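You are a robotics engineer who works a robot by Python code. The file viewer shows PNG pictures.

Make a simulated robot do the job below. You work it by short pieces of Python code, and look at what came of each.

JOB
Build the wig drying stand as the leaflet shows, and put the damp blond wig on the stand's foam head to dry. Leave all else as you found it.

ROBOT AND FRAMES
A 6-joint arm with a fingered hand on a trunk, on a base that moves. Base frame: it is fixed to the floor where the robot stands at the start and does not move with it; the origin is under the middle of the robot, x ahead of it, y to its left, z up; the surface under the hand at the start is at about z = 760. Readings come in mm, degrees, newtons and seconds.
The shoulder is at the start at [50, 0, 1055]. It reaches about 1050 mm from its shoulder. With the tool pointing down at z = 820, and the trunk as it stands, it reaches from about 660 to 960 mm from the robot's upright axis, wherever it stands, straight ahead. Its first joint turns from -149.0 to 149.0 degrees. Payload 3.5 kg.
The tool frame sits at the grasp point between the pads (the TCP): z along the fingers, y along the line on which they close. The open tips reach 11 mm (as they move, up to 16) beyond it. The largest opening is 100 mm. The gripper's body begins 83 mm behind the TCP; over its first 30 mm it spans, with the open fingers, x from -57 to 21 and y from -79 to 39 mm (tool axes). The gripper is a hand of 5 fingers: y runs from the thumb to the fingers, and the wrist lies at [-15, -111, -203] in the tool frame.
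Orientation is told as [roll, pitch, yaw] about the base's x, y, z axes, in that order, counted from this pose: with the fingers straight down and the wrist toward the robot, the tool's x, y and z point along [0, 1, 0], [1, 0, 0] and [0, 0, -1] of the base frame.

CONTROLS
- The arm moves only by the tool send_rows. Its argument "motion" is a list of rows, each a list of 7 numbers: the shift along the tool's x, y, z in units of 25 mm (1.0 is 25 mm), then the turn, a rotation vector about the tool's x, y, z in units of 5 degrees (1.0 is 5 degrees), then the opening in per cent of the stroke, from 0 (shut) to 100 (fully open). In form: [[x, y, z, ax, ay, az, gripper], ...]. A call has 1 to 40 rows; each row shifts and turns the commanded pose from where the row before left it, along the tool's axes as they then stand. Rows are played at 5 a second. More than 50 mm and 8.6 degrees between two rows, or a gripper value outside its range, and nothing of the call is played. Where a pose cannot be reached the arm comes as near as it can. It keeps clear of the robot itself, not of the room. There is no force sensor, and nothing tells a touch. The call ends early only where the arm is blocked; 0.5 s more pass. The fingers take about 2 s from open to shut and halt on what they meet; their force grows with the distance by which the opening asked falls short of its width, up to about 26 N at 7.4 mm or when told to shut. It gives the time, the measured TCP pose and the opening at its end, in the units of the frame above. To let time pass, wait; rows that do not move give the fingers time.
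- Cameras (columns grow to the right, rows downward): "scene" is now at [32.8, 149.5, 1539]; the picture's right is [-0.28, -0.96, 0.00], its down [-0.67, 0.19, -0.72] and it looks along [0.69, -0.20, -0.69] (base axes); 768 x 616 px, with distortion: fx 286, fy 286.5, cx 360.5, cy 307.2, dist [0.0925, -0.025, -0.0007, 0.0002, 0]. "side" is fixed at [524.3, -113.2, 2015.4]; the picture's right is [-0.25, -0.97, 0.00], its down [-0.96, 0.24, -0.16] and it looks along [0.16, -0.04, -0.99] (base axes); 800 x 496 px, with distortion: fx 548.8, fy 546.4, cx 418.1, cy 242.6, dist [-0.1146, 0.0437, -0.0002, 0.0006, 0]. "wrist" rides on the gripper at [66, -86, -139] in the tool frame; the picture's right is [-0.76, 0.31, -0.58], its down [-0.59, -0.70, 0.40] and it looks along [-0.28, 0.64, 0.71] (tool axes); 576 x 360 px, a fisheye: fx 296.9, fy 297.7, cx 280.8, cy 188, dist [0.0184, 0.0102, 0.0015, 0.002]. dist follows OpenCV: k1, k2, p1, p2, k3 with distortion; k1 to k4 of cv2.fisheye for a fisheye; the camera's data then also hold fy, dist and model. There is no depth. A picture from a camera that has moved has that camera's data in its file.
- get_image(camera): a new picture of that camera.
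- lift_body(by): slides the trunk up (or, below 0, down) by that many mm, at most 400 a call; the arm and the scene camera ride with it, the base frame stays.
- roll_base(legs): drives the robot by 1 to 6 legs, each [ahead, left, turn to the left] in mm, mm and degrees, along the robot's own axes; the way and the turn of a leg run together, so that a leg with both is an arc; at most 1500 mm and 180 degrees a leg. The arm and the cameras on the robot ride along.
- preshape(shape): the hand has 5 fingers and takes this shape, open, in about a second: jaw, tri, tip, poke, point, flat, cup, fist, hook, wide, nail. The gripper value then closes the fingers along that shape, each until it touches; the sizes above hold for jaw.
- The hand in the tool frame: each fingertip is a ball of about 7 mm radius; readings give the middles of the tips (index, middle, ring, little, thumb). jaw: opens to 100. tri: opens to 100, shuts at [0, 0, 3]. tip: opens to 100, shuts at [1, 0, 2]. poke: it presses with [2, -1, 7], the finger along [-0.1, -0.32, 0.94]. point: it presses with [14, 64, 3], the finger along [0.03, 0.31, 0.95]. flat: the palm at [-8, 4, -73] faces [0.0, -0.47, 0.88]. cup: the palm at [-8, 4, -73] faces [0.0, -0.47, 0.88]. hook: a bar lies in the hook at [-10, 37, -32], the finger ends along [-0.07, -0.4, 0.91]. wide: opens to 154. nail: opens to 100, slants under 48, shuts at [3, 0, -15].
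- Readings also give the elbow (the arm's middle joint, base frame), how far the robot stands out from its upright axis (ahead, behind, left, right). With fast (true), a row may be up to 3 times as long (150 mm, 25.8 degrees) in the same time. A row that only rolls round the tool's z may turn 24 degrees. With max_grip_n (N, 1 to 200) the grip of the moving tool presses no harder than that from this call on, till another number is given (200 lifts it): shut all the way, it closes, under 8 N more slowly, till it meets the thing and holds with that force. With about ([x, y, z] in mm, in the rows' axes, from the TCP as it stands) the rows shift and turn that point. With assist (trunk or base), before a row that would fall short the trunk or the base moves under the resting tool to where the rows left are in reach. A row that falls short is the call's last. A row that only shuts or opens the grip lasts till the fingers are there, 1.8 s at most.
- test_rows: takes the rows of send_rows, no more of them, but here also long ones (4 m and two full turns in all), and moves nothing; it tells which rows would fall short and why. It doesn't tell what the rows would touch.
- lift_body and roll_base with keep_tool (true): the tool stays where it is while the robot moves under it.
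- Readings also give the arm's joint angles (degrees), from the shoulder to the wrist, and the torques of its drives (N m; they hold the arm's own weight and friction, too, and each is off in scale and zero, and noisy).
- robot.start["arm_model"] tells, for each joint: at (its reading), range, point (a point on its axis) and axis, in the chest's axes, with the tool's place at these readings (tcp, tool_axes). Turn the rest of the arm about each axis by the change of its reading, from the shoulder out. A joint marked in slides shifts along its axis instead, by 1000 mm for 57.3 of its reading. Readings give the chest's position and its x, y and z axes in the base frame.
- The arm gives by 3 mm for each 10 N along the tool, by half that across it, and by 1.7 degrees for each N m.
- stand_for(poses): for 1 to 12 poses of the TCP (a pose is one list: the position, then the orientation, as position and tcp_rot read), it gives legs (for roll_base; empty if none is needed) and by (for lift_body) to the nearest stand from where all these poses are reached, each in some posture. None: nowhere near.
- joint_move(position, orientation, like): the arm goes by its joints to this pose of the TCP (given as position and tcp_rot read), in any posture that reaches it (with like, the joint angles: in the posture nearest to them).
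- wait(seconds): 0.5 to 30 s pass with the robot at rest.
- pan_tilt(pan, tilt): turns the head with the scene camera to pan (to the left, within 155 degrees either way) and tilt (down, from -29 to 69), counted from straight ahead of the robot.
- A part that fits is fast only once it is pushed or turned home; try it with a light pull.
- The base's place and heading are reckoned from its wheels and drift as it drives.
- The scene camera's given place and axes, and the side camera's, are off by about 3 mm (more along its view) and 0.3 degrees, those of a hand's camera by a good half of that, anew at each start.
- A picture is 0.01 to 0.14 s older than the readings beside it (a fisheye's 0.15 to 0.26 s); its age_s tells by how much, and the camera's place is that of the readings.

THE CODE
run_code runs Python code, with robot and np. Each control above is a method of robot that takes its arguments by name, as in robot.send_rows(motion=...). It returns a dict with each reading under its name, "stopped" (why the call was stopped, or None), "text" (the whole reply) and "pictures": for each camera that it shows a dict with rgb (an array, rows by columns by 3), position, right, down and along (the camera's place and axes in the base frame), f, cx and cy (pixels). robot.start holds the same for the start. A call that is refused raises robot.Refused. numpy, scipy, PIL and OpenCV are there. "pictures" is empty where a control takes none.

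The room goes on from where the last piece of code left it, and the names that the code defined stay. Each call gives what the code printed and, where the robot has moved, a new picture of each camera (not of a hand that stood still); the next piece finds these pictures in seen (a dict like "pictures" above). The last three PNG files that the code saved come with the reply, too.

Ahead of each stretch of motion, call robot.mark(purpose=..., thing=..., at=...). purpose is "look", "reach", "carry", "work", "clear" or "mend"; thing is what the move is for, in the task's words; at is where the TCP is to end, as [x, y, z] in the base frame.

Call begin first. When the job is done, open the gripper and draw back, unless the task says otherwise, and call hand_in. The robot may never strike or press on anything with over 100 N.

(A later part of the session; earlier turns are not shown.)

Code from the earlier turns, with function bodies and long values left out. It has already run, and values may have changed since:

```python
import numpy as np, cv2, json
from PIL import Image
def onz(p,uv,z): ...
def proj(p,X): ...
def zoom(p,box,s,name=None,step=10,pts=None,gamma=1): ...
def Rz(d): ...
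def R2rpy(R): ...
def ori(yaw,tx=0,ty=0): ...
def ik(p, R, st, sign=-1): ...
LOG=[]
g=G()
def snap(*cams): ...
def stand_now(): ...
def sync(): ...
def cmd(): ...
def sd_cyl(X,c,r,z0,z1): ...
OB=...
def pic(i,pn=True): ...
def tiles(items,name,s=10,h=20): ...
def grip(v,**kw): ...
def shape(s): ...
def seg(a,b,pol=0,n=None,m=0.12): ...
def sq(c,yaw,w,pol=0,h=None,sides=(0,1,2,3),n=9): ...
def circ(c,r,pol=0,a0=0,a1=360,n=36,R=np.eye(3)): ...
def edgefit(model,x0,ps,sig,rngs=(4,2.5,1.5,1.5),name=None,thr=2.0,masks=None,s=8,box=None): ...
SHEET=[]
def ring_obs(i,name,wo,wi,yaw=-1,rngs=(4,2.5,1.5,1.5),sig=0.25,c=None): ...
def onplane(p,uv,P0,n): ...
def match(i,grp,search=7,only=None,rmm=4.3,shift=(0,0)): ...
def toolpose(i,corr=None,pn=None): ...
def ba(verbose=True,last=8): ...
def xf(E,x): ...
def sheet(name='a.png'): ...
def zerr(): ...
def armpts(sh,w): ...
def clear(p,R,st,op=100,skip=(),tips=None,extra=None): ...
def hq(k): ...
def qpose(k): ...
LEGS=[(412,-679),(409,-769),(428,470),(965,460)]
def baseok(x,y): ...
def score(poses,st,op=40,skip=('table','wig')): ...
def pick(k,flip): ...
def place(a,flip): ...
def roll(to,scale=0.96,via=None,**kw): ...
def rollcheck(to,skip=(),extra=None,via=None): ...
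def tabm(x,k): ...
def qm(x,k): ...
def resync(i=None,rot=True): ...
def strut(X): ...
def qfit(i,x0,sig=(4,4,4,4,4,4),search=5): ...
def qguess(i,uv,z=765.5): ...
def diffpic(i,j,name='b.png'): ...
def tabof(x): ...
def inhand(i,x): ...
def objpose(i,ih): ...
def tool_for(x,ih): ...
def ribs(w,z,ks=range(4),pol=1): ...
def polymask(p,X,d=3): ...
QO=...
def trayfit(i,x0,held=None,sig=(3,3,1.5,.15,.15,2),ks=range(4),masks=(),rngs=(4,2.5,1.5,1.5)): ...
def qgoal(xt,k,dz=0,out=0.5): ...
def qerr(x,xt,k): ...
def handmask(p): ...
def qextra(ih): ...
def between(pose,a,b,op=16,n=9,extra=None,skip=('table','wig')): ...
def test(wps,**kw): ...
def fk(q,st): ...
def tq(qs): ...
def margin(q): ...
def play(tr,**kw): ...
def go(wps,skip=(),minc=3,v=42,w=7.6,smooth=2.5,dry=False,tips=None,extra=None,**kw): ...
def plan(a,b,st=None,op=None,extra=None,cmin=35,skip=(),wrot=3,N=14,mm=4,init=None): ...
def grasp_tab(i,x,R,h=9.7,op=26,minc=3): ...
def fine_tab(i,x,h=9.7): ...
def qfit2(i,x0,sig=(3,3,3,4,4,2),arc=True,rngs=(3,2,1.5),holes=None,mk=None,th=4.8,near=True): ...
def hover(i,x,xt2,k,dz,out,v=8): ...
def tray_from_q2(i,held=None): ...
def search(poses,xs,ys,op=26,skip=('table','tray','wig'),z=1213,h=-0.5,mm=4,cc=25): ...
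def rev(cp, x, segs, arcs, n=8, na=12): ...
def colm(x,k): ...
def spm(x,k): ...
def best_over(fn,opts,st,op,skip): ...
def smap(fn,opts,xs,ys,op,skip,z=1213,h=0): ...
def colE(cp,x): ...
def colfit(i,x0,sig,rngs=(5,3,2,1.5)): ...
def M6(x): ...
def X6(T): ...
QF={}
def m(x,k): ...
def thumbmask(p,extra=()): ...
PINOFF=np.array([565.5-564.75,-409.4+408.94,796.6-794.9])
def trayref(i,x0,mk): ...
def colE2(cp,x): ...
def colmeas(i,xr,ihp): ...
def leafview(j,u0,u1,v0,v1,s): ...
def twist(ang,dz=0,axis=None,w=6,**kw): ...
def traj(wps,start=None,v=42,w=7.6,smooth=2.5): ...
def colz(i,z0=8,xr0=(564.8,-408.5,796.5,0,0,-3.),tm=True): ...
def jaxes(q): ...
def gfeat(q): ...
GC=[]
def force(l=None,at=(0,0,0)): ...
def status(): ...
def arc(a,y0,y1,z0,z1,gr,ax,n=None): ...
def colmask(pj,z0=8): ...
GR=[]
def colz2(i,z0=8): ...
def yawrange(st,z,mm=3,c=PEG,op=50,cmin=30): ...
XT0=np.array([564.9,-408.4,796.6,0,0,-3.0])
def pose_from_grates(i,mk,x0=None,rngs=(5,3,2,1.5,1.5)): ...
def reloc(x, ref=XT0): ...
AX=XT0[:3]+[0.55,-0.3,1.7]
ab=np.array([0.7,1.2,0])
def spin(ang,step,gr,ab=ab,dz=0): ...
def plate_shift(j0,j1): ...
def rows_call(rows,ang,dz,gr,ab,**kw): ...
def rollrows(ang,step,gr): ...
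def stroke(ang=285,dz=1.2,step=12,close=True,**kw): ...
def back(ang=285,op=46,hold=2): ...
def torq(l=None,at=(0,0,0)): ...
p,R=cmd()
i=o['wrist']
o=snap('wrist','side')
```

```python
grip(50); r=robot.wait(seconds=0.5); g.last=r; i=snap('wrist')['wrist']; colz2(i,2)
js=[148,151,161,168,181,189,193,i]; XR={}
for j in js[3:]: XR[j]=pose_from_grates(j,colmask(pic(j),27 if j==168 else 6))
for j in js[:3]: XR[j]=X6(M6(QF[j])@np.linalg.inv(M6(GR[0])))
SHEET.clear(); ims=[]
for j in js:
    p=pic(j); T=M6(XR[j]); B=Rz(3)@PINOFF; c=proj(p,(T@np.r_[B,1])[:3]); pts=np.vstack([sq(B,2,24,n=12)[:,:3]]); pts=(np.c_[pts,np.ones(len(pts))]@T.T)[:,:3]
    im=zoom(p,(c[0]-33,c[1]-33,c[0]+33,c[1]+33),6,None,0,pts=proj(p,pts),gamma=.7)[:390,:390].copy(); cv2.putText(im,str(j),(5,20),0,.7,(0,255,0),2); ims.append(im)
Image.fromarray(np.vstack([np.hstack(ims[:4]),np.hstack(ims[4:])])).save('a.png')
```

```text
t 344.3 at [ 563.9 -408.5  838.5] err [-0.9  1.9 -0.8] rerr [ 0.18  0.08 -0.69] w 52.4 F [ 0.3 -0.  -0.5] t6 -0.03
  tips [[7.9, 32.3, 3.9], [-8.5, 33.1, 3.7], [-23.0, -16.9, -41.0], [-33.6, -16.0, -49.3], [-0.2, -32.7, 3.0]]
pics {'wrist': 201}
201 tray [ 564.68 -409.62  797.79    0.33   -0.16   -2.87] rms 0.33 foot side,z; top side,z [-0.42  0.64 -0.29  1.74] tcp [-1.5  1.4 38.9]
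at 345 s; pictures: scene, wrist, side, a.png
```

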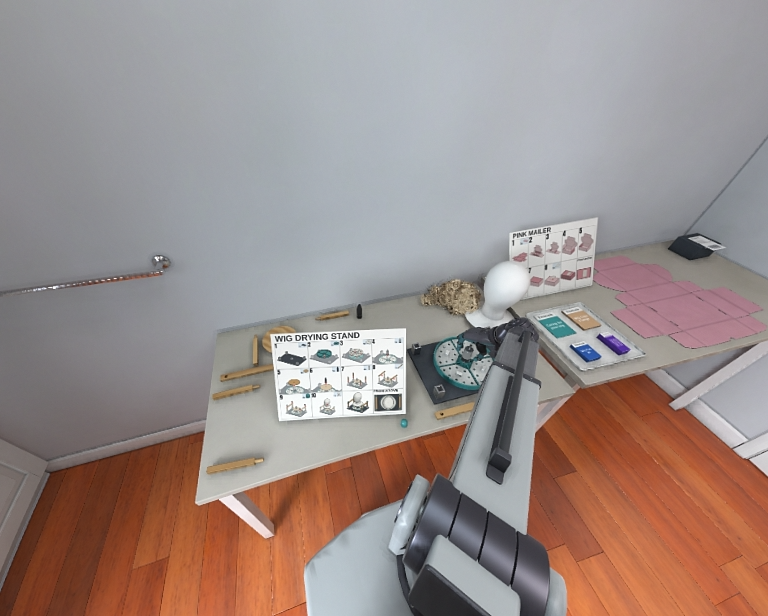

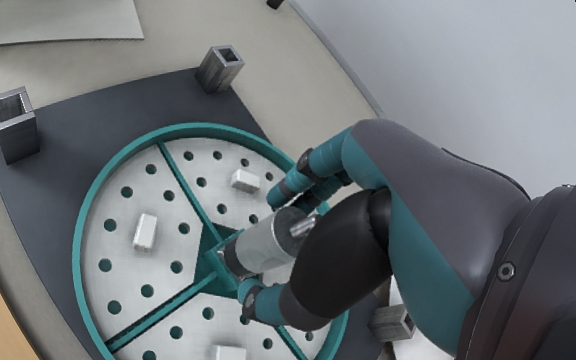

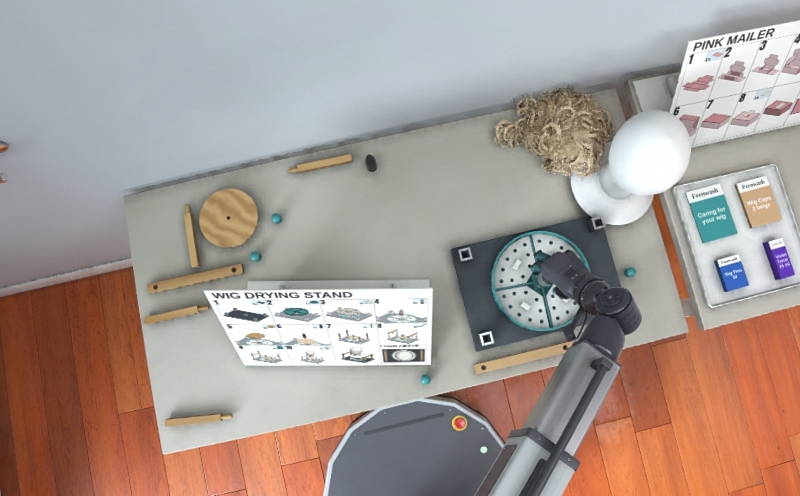

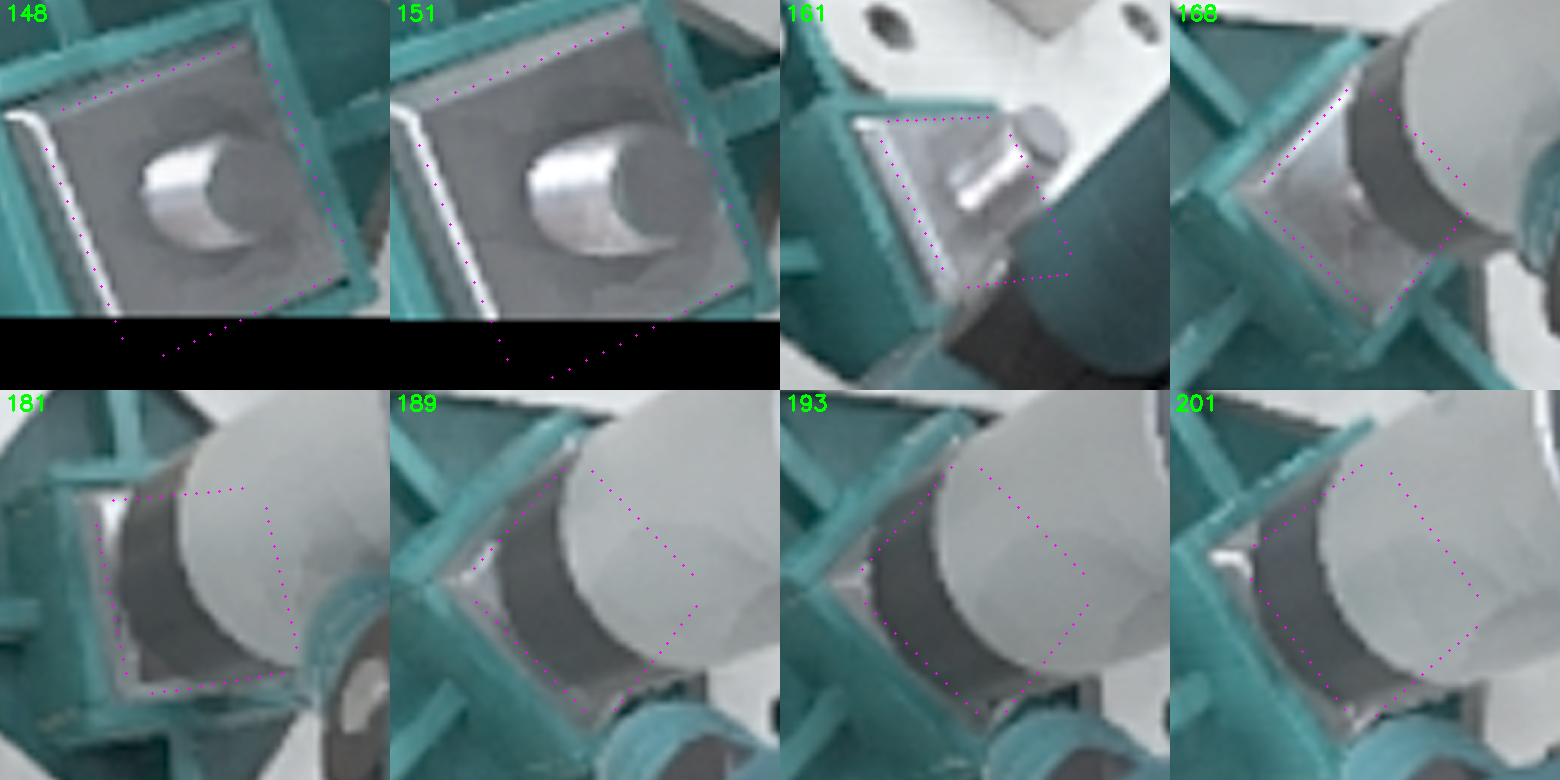

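```python
for j in (139,138): 
    XR[j]=pose_from_grates(j,handmask(pic(j))|polymask(pic(j),xf(QO,np.array([565.05,-408.54,792.67 if j==138 else 783,0,0,132.07]))[:,:3],3)|polymask(pic(j),xf(QO,qgoal(XT0,45))[:,:3],0)|polymask(pic(j),xf(QO,qgoal(XT0,-135))[:,:3],0)); print(XR[j],g.fit)
XR[160]=X6(M6(QF[160])@np.linalg.inv(M6(GR[0]))); SHEET.clear(); ims=[]
for j in (161,160,139,151):
    p=pic(j); T=M6(XR[j]); B=Rz(3)@PINOFF; c=proj(p,(T@np.r_[B+[0,0,6],1])[:3]); h=18 if j!=151 else 24; s=780/(2*h)
    im=zoom(p,(c[0]-h,c[1]-h,c[0]+h,c[1]+h),s,None,0,gamma=1)[:775,:775].copy()
    for dz,col in ((0,(255,0,255)),(2,(0,255,0)),(14.07,(255,0,0))):
        pts=circ(B+[0,0,dz],4.9,n=30)[:,:3]; pts=(np.c_[pts,np.ones(len(pts))]@T.T)[:,:3]
        for u in (proj(p,pts)-(c-h))*s: cv2.circle(im,tuple(np.round(u).astype(int)),2,col,-1)
    cv2.putText(im,str(j),(5,20),0,.7,(0,255,0),2); ims.append(im)
Image.fromarray(np.vstack([np.hstack(ims[:2]),np.hstack(ims[2:])])).save('a.png')
```

```text
[ 565.16 -407.36  796.5     0.17   -0.16   -2.82] {'sd': array([0.11, 0.08, 0.23, 0.08, 0.15, 0.1 ]), 'n': 114, 'rms': 0.3493121252376733}
[ 565.41 -407.88  795.11    0.07   -0.27   -2.7 ] {'sd': array([0.12, 0.1 , 0.22, 0.09, 0.15, 0.11]), 'n': 116, 'rms': 0.4061262510052966}
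at 345 s; pictures: a.png
```

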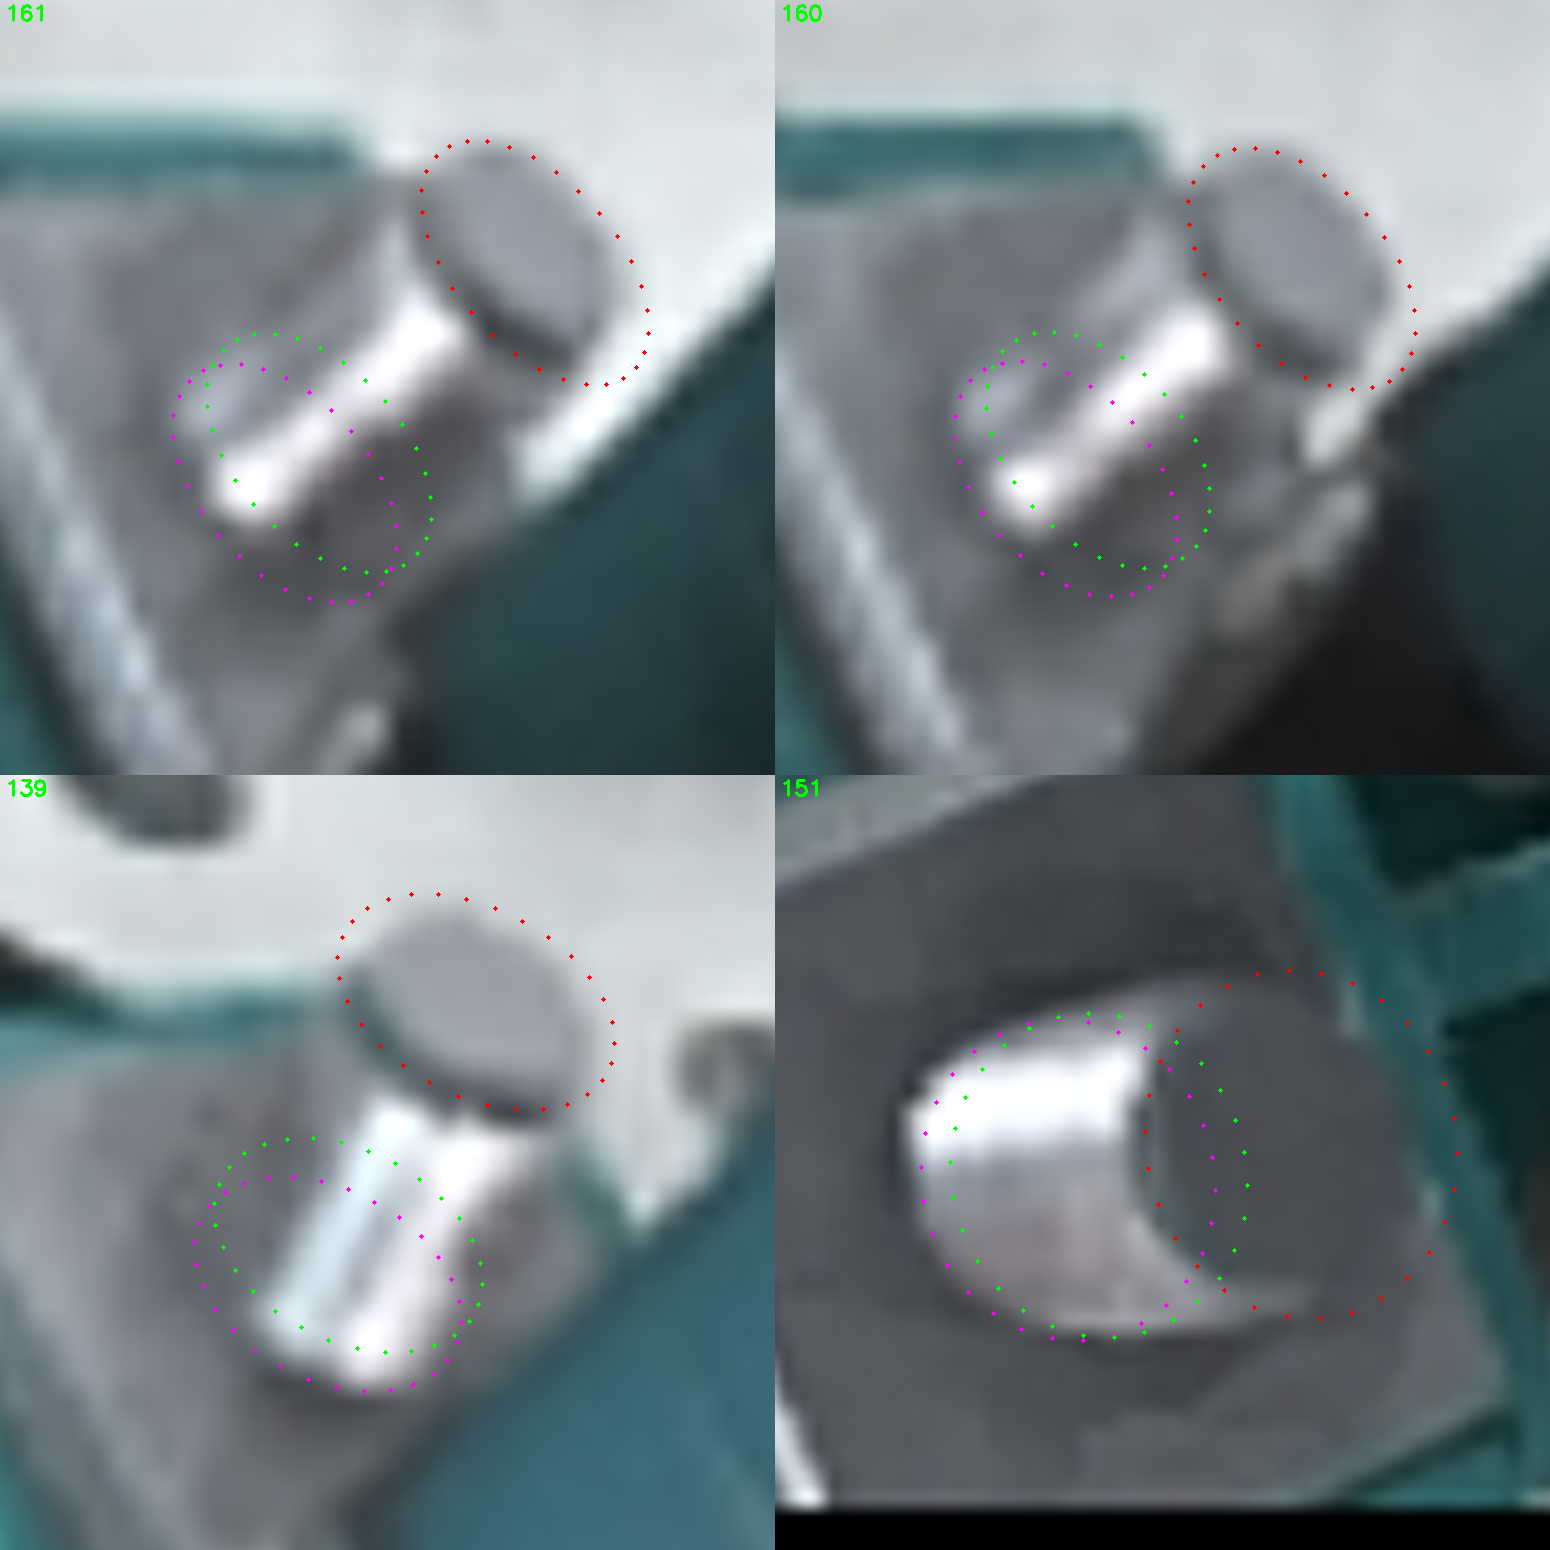

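```python
p,R=cmd(); y=R2rpy(R)[2]; print(y)
rows_call([[0,0,-3/25,0,0,0,50.]]+rollrows(103-y,16,48)+[[0,0,0,0,0,0,48.]]*2,103-y,-3,48,ab)
i=snap('wrist')['wrist']; colz2(i,2); colz2(193,2)
```

```text
23.999999988000067
t 346.9 at [ 567.1 -409.1  841.8] err [ 0.5  1.2 -0.5] rerr [ 0.05  0.22 -0.59] w 48.5 F [ 0.5 -0.4  0.1] t6 0.04
pics {'wrist': 202}
202 tray [ 564.61 -406.75  795.28    0.14    0.39   -2.73] rms 0.25 foot side,z; top side,z [-0.42  2.39  0.63  2.58] tcp [ 1.7 -1.9 44.8]
193 tray [ 564.23 -406.27  796.85    0.05    0.06   -3.02] rms 0.27 foot side,z; top side,z [-0.57  2.3   0.08  2.52] tcp [ 1.3 -1.9 43.6]
at 347 s; pictures: scene, wrist, side
```

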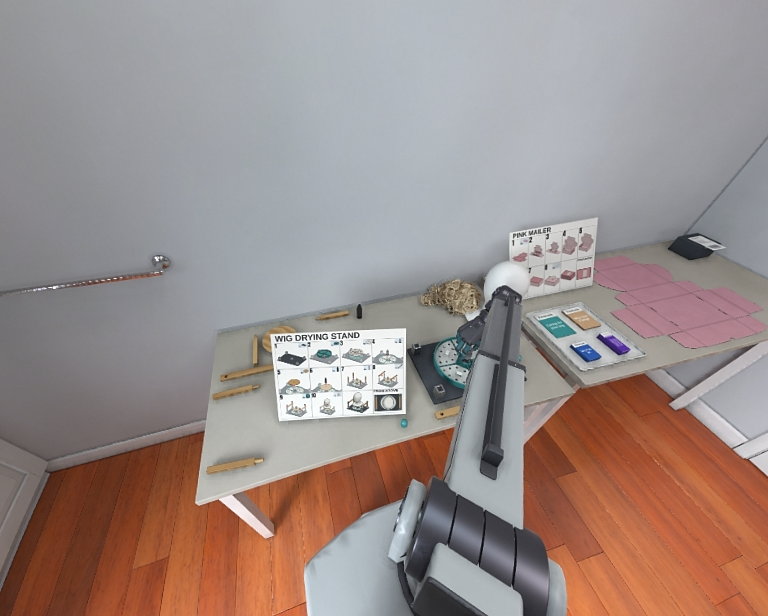

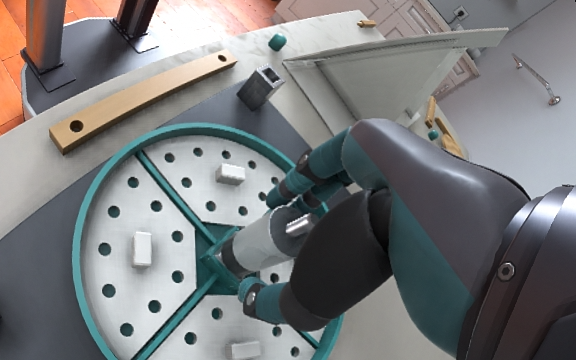

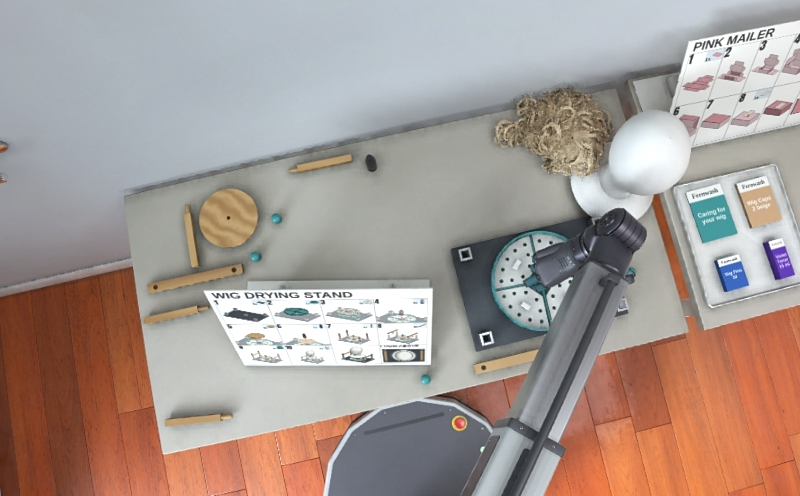

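```python
p,R=cmd(); g.hold=0; play([(p+[-0.7,0.7,0],R,38)]); g.hold=1
stroke(ang=10,dz=2,step=6,max_grip_n=200); print(torq())
stroke(ang=10,dz=0,step=6,close=False); print(torq())
rows_call([[0,0,-5/25,0,0,0,0.]],0,-5,0,ab); print(torq())
o=snap('side'); plate_shift(153,o['side'])
```

```text
t 348.0 at [ 565.5 -408.2  842.3] err [-0.4  1.4  0. ] rerr [ 0.05  0.22 -0.69] w 35.6 F [ 0.  -0.1 -0. ] t6 0.0
t 350.1 at [ 564.3 -409.1  840.6] err [-1.4  0.7  0.3] rerr [ 0.29  0.21 -0.29] w 20.3 F [-0.7 -0.9  3.5] t6 0.02
[-0.87 -0.88  3.58  0.1 ]
t 351.2 at [ 564.2 -408.2  840.6] err [-1.3  1.7  0.3] rerr [ 0.15  0.38 -0.09] w 18.0 F [-1.2 -2.4  3. ] t6 0.19
[-1.56 -2.4   3.32  0.3 ]
t 351.9 at [ 564.  -408.9  841. ] err [-1.5  1.  -4.3] rerr [ 0.15  0.38 -0.19] w 17.3 F [-1.6 -3.3 -8. ] t6 0.28
[-1.86 -3.3  -7.73  0.27]
pics {'side': 203}
plate shift [('BL', [0.0, 0.0]), ('FL', [0.0, 0.0]), ('BR', [0.0, 0.0])]
at 352 s; pictures: scene, wrist, side
```

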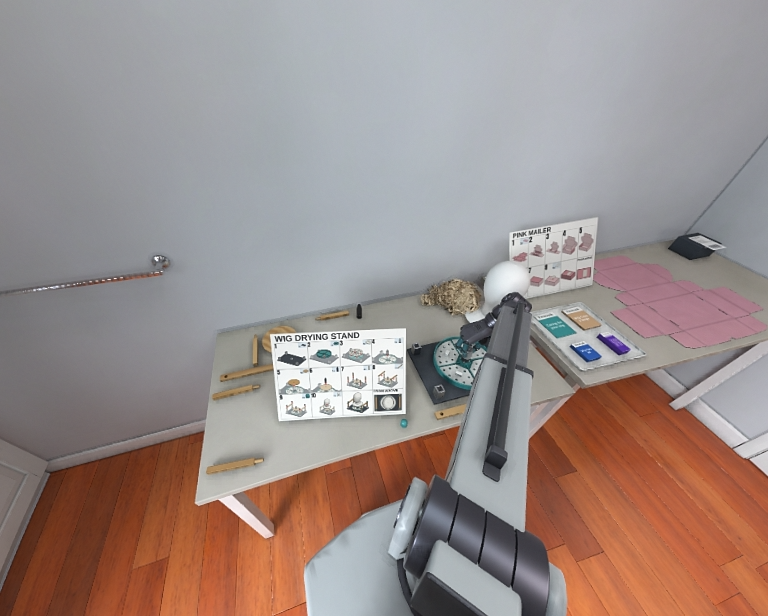

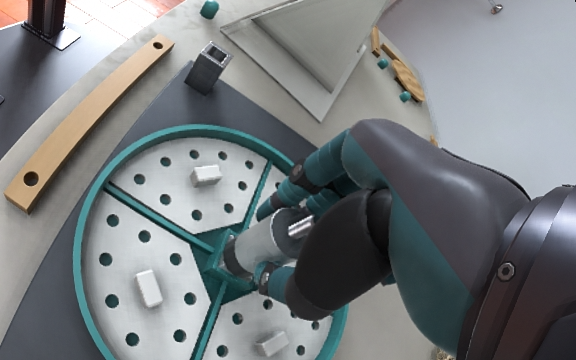

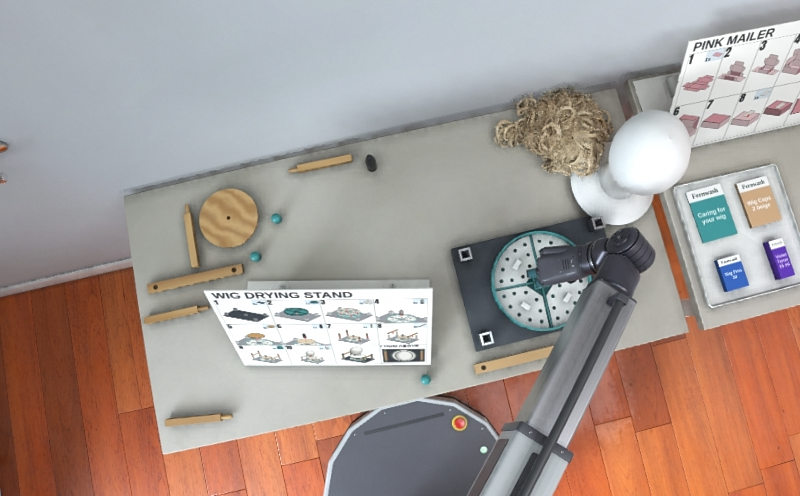

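```python
stroke(ang=12,dz=4,step=6,close=False); print(torq())
robot.mark(purpose='clear',thing='metal column',at=[float(v) for v in AX+[0,0,120]])
grip(55); o=snap('side','wrist'); plate_shift(153,o['side'])
# the disc: what lies under it, and its size
tiles([(j,np.array([889,251,772.])) for j in (123,124,128,129,131,134)],'a.png',s=3,h=85)
```

```text
t 353.1 at [ 565.5 -408.2  840.4] err [ 0.3  1.8 -0.9] rerr [0.41 0.28 0.11] w 17.4 F [-1.6 -2.4 -0.2] t6 0.41
[-2.   -2.22  0.44  0.53]
t 354.8 at [ 565.5 -408.1  841.1] err [ 0.3  1.9 -0.2] rerr [ 0.38  0.18 -0.69] w 55.4 F [ 0.2  0.1 -0.5] t6 -0.02
  tips [[8.8, 34.9, 4.2], [-9.8, 35.2, 3.6], [-22.7, -15.8, -41.1], [-32.7, -15.9, -49.4], [0.6, -34.7, 2.8]]
pics {'side': 204, 'wrist': 205}
plate shift [('BL', [0.0, 0.0]), ('FL', [0.0, 0.0]), ('BR', [0.0, 0.0])]
at 355 s; pictures: scene, wrist, side, a.png
```

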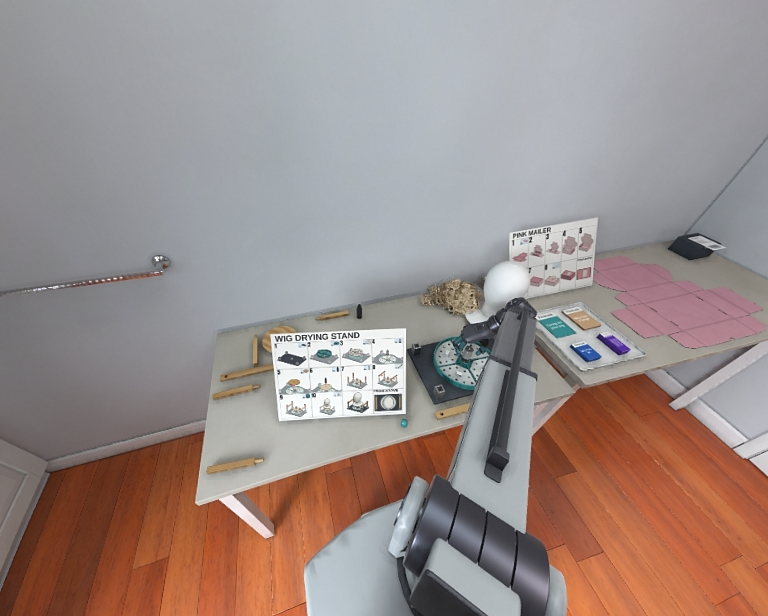

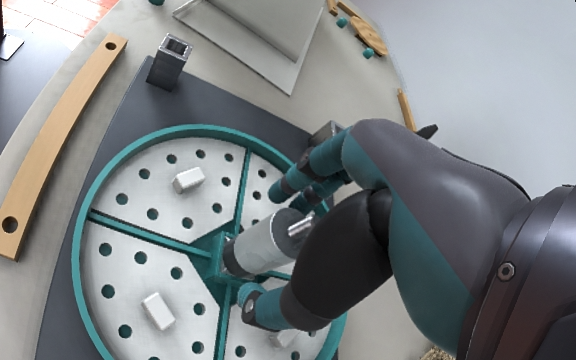

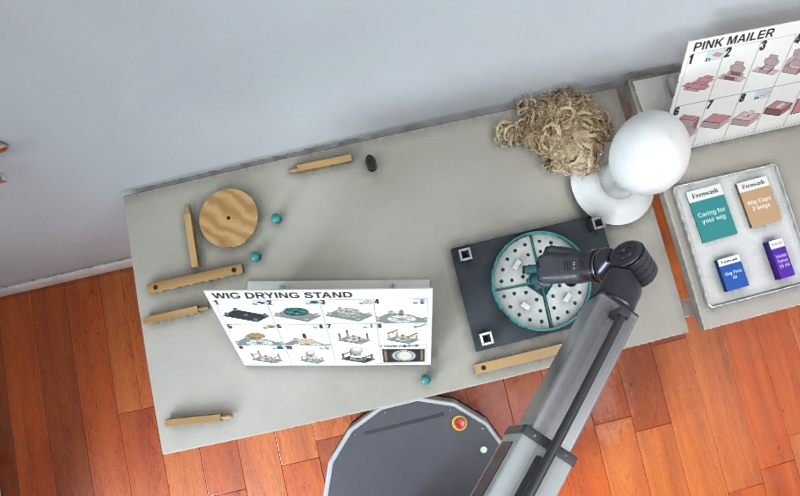

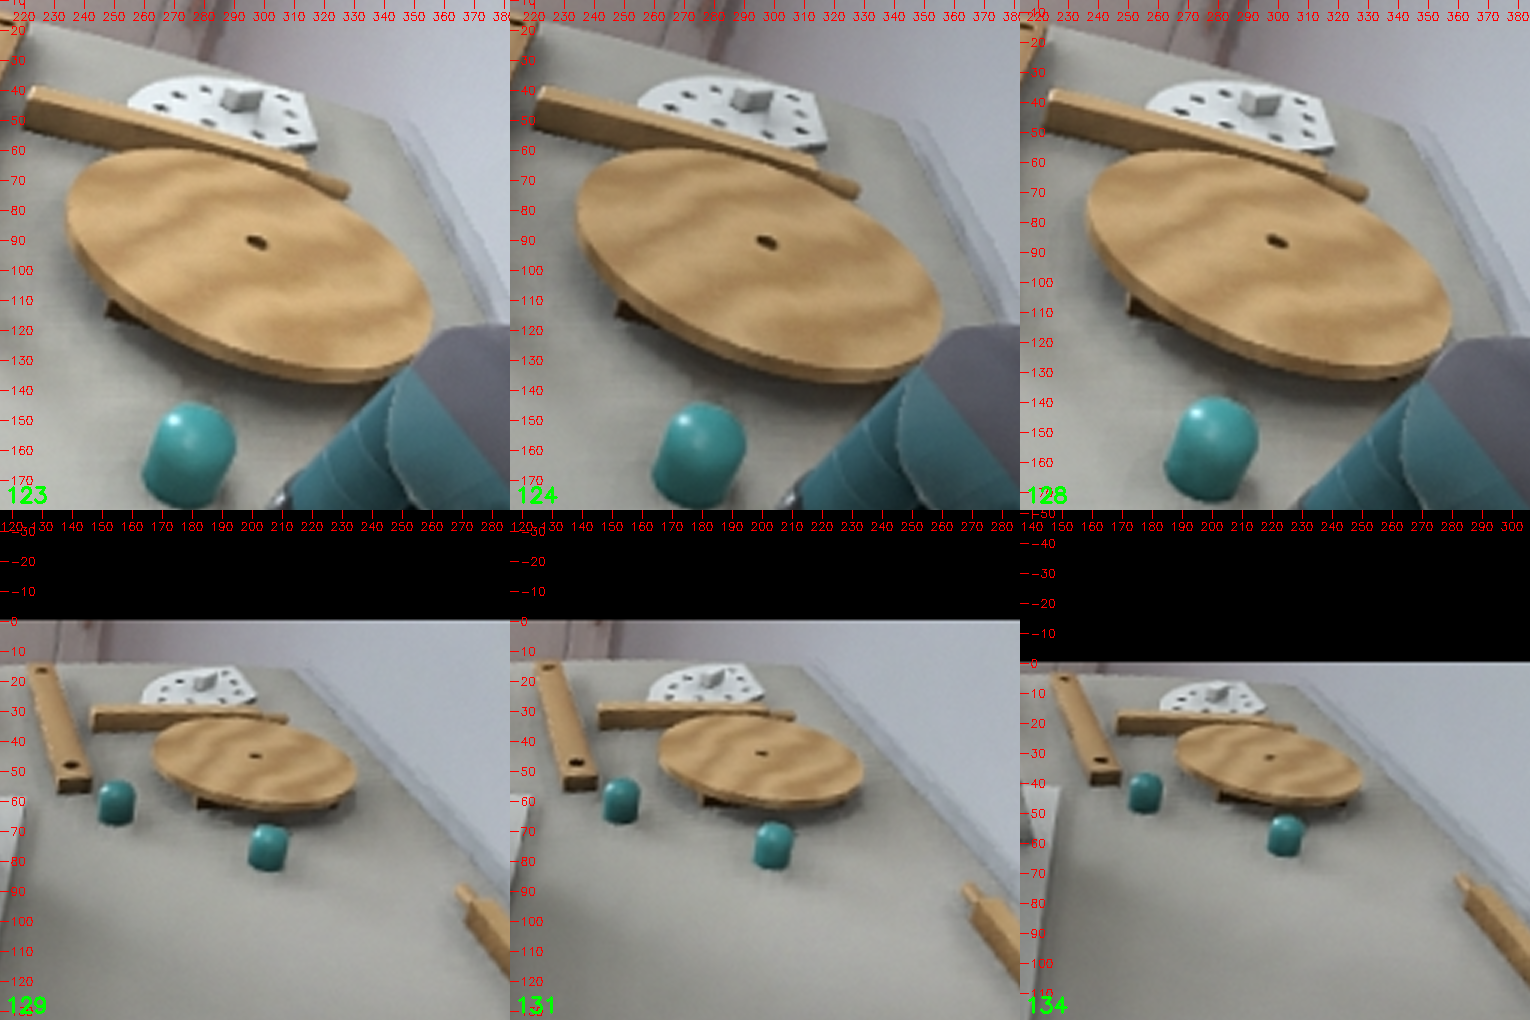

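```python
js=[124,128,131,152,153]; ps=[pic(j) for j in js]
def m(x,k):
    o=np.r_[x[6+3*k:9+3*k]]; return rev(ps[k]['position'],x[:3]+o,[],[(0,x[3],'far',0,85),(0,x[3],'near',1,70),(-x[4],x[3],'near',0,60),(0,x[5],'all',-1)][:4 if k<3 else 4],na=20)
xd=edgefit(m,[889,251,780,71.5,8,4.5]+[0]*15,ps,[5,5,3,3,2,1]+[1]*15,rngs=(3,2,1.5),box=520); print(xd[:6],xd[6:],g.fit['rms']); sheet()
print(onz(pic(128),(250.5,109),760.5),onz(pic(128),(264,114),760.5),onz(pic(131),(180,61.5),760.5),onz(pic(129),(228,62),760.5),onz(pic(134),(208,47),760.5),onz(pic(134),(251,48),760.5))
tiles([(j,np.array([889,251,772.])) for j in (152,155,156)]+[(6,np.array([889,251,772.]))],'b.png',s=5,h=75)
```

```text
[886.56 250.65 779.15  69.85   5.85   3.63] [ 0.82 -2.18 -0.1   0.79 -1.22 -0.71 -0.83  0.19  0.83 -0.76  0.81  0.43 -0.1   1.65 -0.5 ] 0.37121156317343035
[837.48 211.88 760.5 ] [851.28 208.05 760.5 ] [836.77 214.67 760.5 ] [934.88 206.46 760.5 ] [846.59 207.96 760.5 ] [947.63 206.75 760.5 ]
at 355 s; pictures: a.png, b.png
```

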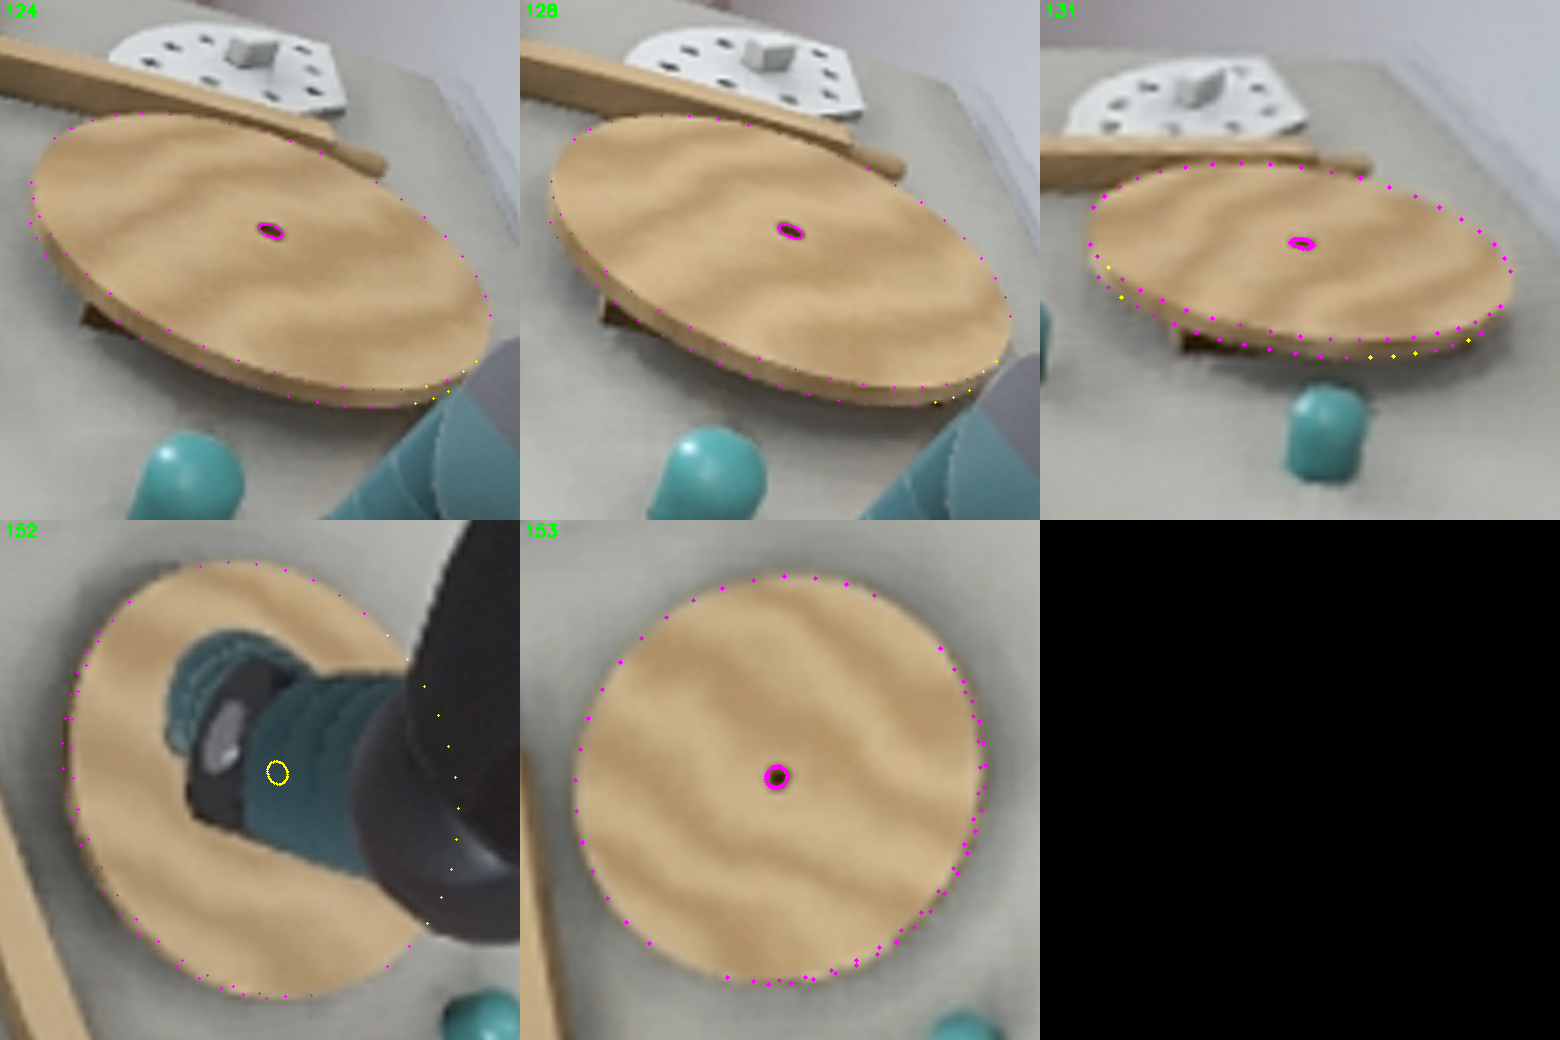

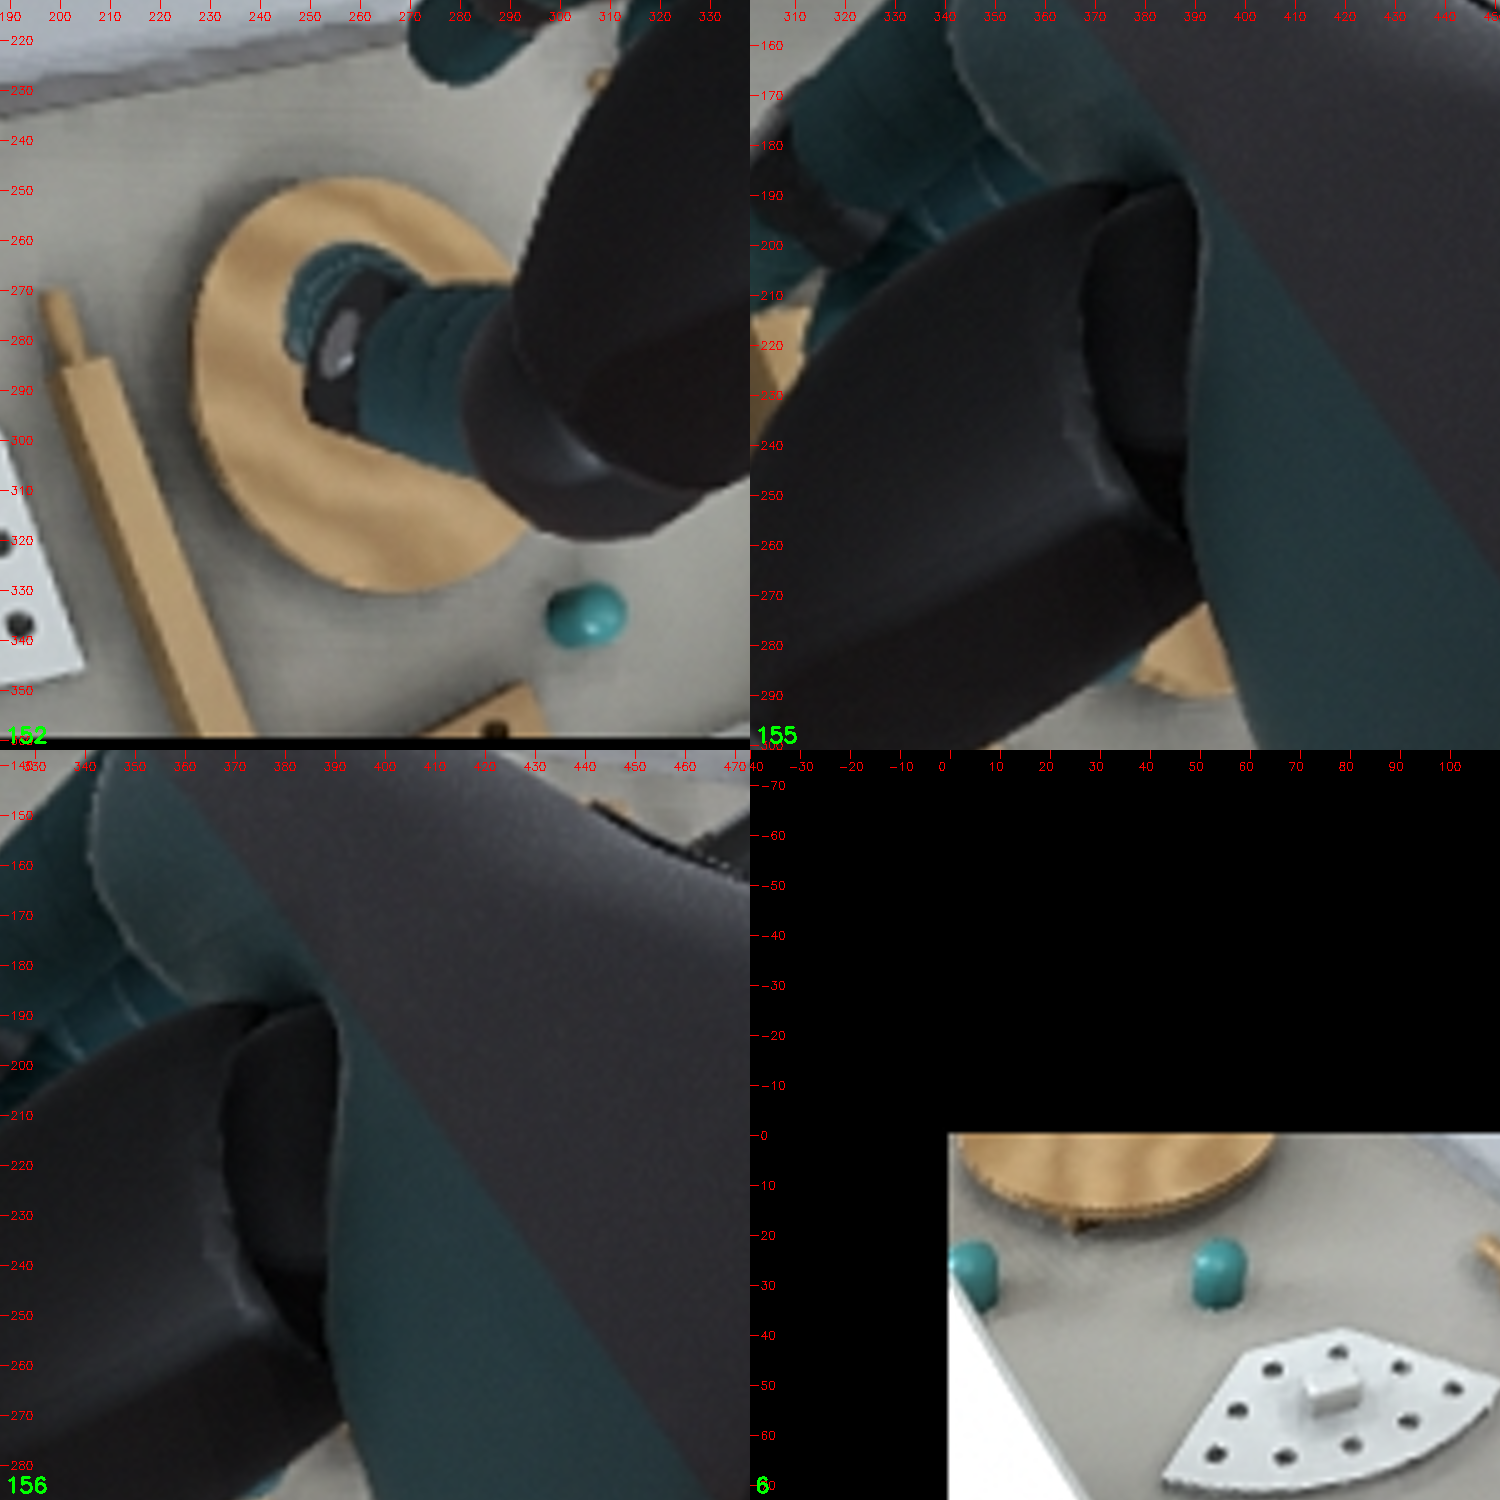

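```python
OB['column']=lambda X:np.minimum(sd_cyl(X,(565.3,-408.5),15,800,860),sd_cyl(X,(565.3,-408.5),3.5,800,886))
dc=np.array([887,250.5,776.]); sh0=g.shape; g.shape='wide'
WT_=[(6,84,-14),(-11,85,-11),(-28,84,-14),(-43,78,-30),(0,-85,-13)]
for s in ((60,330),(80,330),(95,330),(60,380),(80,380),(40,360),(100,280)):
    st=[*s,-0.5,1213]; out=[]
    for y in (-45,-55,-65):
        R=ori(y); p=dc-R@[-4,0,-13]; cl=clear(p,R,st,154,('table',),WT_); k=min(cl,key=cl.get); out.append((y,round(margin(ik(p,R,st)[0])),k,round(cl[k])))
    pl=[(y,round(margin(ik(AX+[0,0,50],ori(y),st)[0])),round(margin(ik(AX+[0,0,90],ori(y),st)[0]))) for y in (-90,-70,-50,-30)]
    print(s,round(baseok(*s)),out,pl)
g.shape=sh0; print(LEGS)
```

```text
(60, 330) 49 [(-45, 26, 'leaflet', 28), (-55, 22, 'leaflet', 39), (-65, 17, 'leaflet', 48)] [(-90, 9, 12), (-70, 13, 15), (-50, 11, 14), (-30, 5, 7)]
(80, 330) 30 [(-45, 32, 'leaflet', 28), (-55, 28, 'leaflet', 39), (-65, 23, 'leaflet', 48)] [(-90, 13, 16), (-70, 16, 19), (-50, 14, 17), (-30, 8, 10)]
(95, 330) 16 [(-45, 31, 'leaflet', 28), (-55, 32, 'leaflet', 39), (-65, 28, 'leaflet', 48)] [(-90, 16, 18), (-70, 19, 21), (-50, 17, 19), (-30, 10, 12)]
(60, 380) 34 [(-45, 25, 'leaflet', 38), (-55, 21, 'leaflet', 50), (-65, 16, 'leaflet', 60)] [(-90, -4, -2), (-70, -1, 1), (-50, -3, -1), (-30, -10, -7)]
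(80, 380) 14 [(-45, 31, 'leaflet', 38), (-55, 28, 'leaflet', 50), (-65, 23, 'leaflet', 60)] [(-90, -1, 2), (-70, 2, 5), (-50, 0, 2), (-30, -7, -5)]
(40, 360) 58 [(-45, 19, 'leaflet', 34), (-55, 15, 'leaflet', 45), (-65, 10, 'leaflet', 55)] [(-90, -2, 0), (-70, 1, 3), (-50, 0, 2), (-30, -7, -4)]
(100, 280) 34 [(-45, 31, 'leaflet', 18), (-55, 32, 'leaflet', 28), (-65, 28, 'leaflet', 36)] [(-90, 30, 33), (-70, 34, 36), (-50, 32, 35), (-30, 25, 28)]
[(412, -679), (409, -769), (428, 470), (965, 460)]
at 355 s; pictures: none, as the robot has not moved
```

```python
st=stand_now(); d=np.array([65-st[0],325-st[1],0]); Rd=ori(-53); p,R=cmd()
a=(p+[0,0,65],R); pb=dc+[-10,10,290]-d
P=plan(a,(pb,Rd),op=70,cmin=55,skip=('column',))
go([(*a,60,22)]+[(*q,90) for q in P],skip=('column','tray'),minc=25)
robot.mark(purpose='reach',thing='wooden disc',at=[float(v) for v in dc+[0,0,-13]])
shape('wide'); g.grip=154; c=rollcheck((65,325)); g.grip=100.; assert c>30
roll((65,325),scale=0.99); o=snap()
```

```text
plan cost 0.0 viol 0.0 [0. 0. 0. 0. 0. 0. 0. 0. 0. 0. 0. 0. 0. 0. 0.]
rows 24 margin 8.0 jump 14 qmin [  -2.   77.    0.    6.  -31.  -99. -121.] qmax [ 47.  95.   0.  14.  37. -53.  58.] {}
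t 360.6 at [ 838.   -63.8 1062.2] err [ 3.5 -1.6 -3.8] rerr [-0.14  0.02 -0.49] w 89.6 F [-0.6  0.3  1.1] t6 -0.01
wide 152.2 [[6.1, 82.3, -18.3], [-10.9, 82.6, -16.2], [-28.5, 74.7, -12.4], [-47.7, 66.7, -31.4], [-0.5, -84.6, -13.2]]
t 361.5 at [ 837.6  -62.1 1064.3] err [ 3.1  0.  -1.7] rerr [-0.14  0.02 -0.49] w 152.2 F [-0.6  0.3  0.1] t6 0.0
roll clear {'wall': 72}
stand 7 [  64.4  324.    -0.2 1212.9] None
t 363.9 at [ 878.4  257.6 1064.6] err [0. 0. 0.] rerr [0. 0. 0.] w 154.1 F [-0.5  0.3  0.4] t6 0.01
pics {'wrist': 206, 'side': 207, 'scene': 208}
at 364 s; pictures: scene, wrist, side
```

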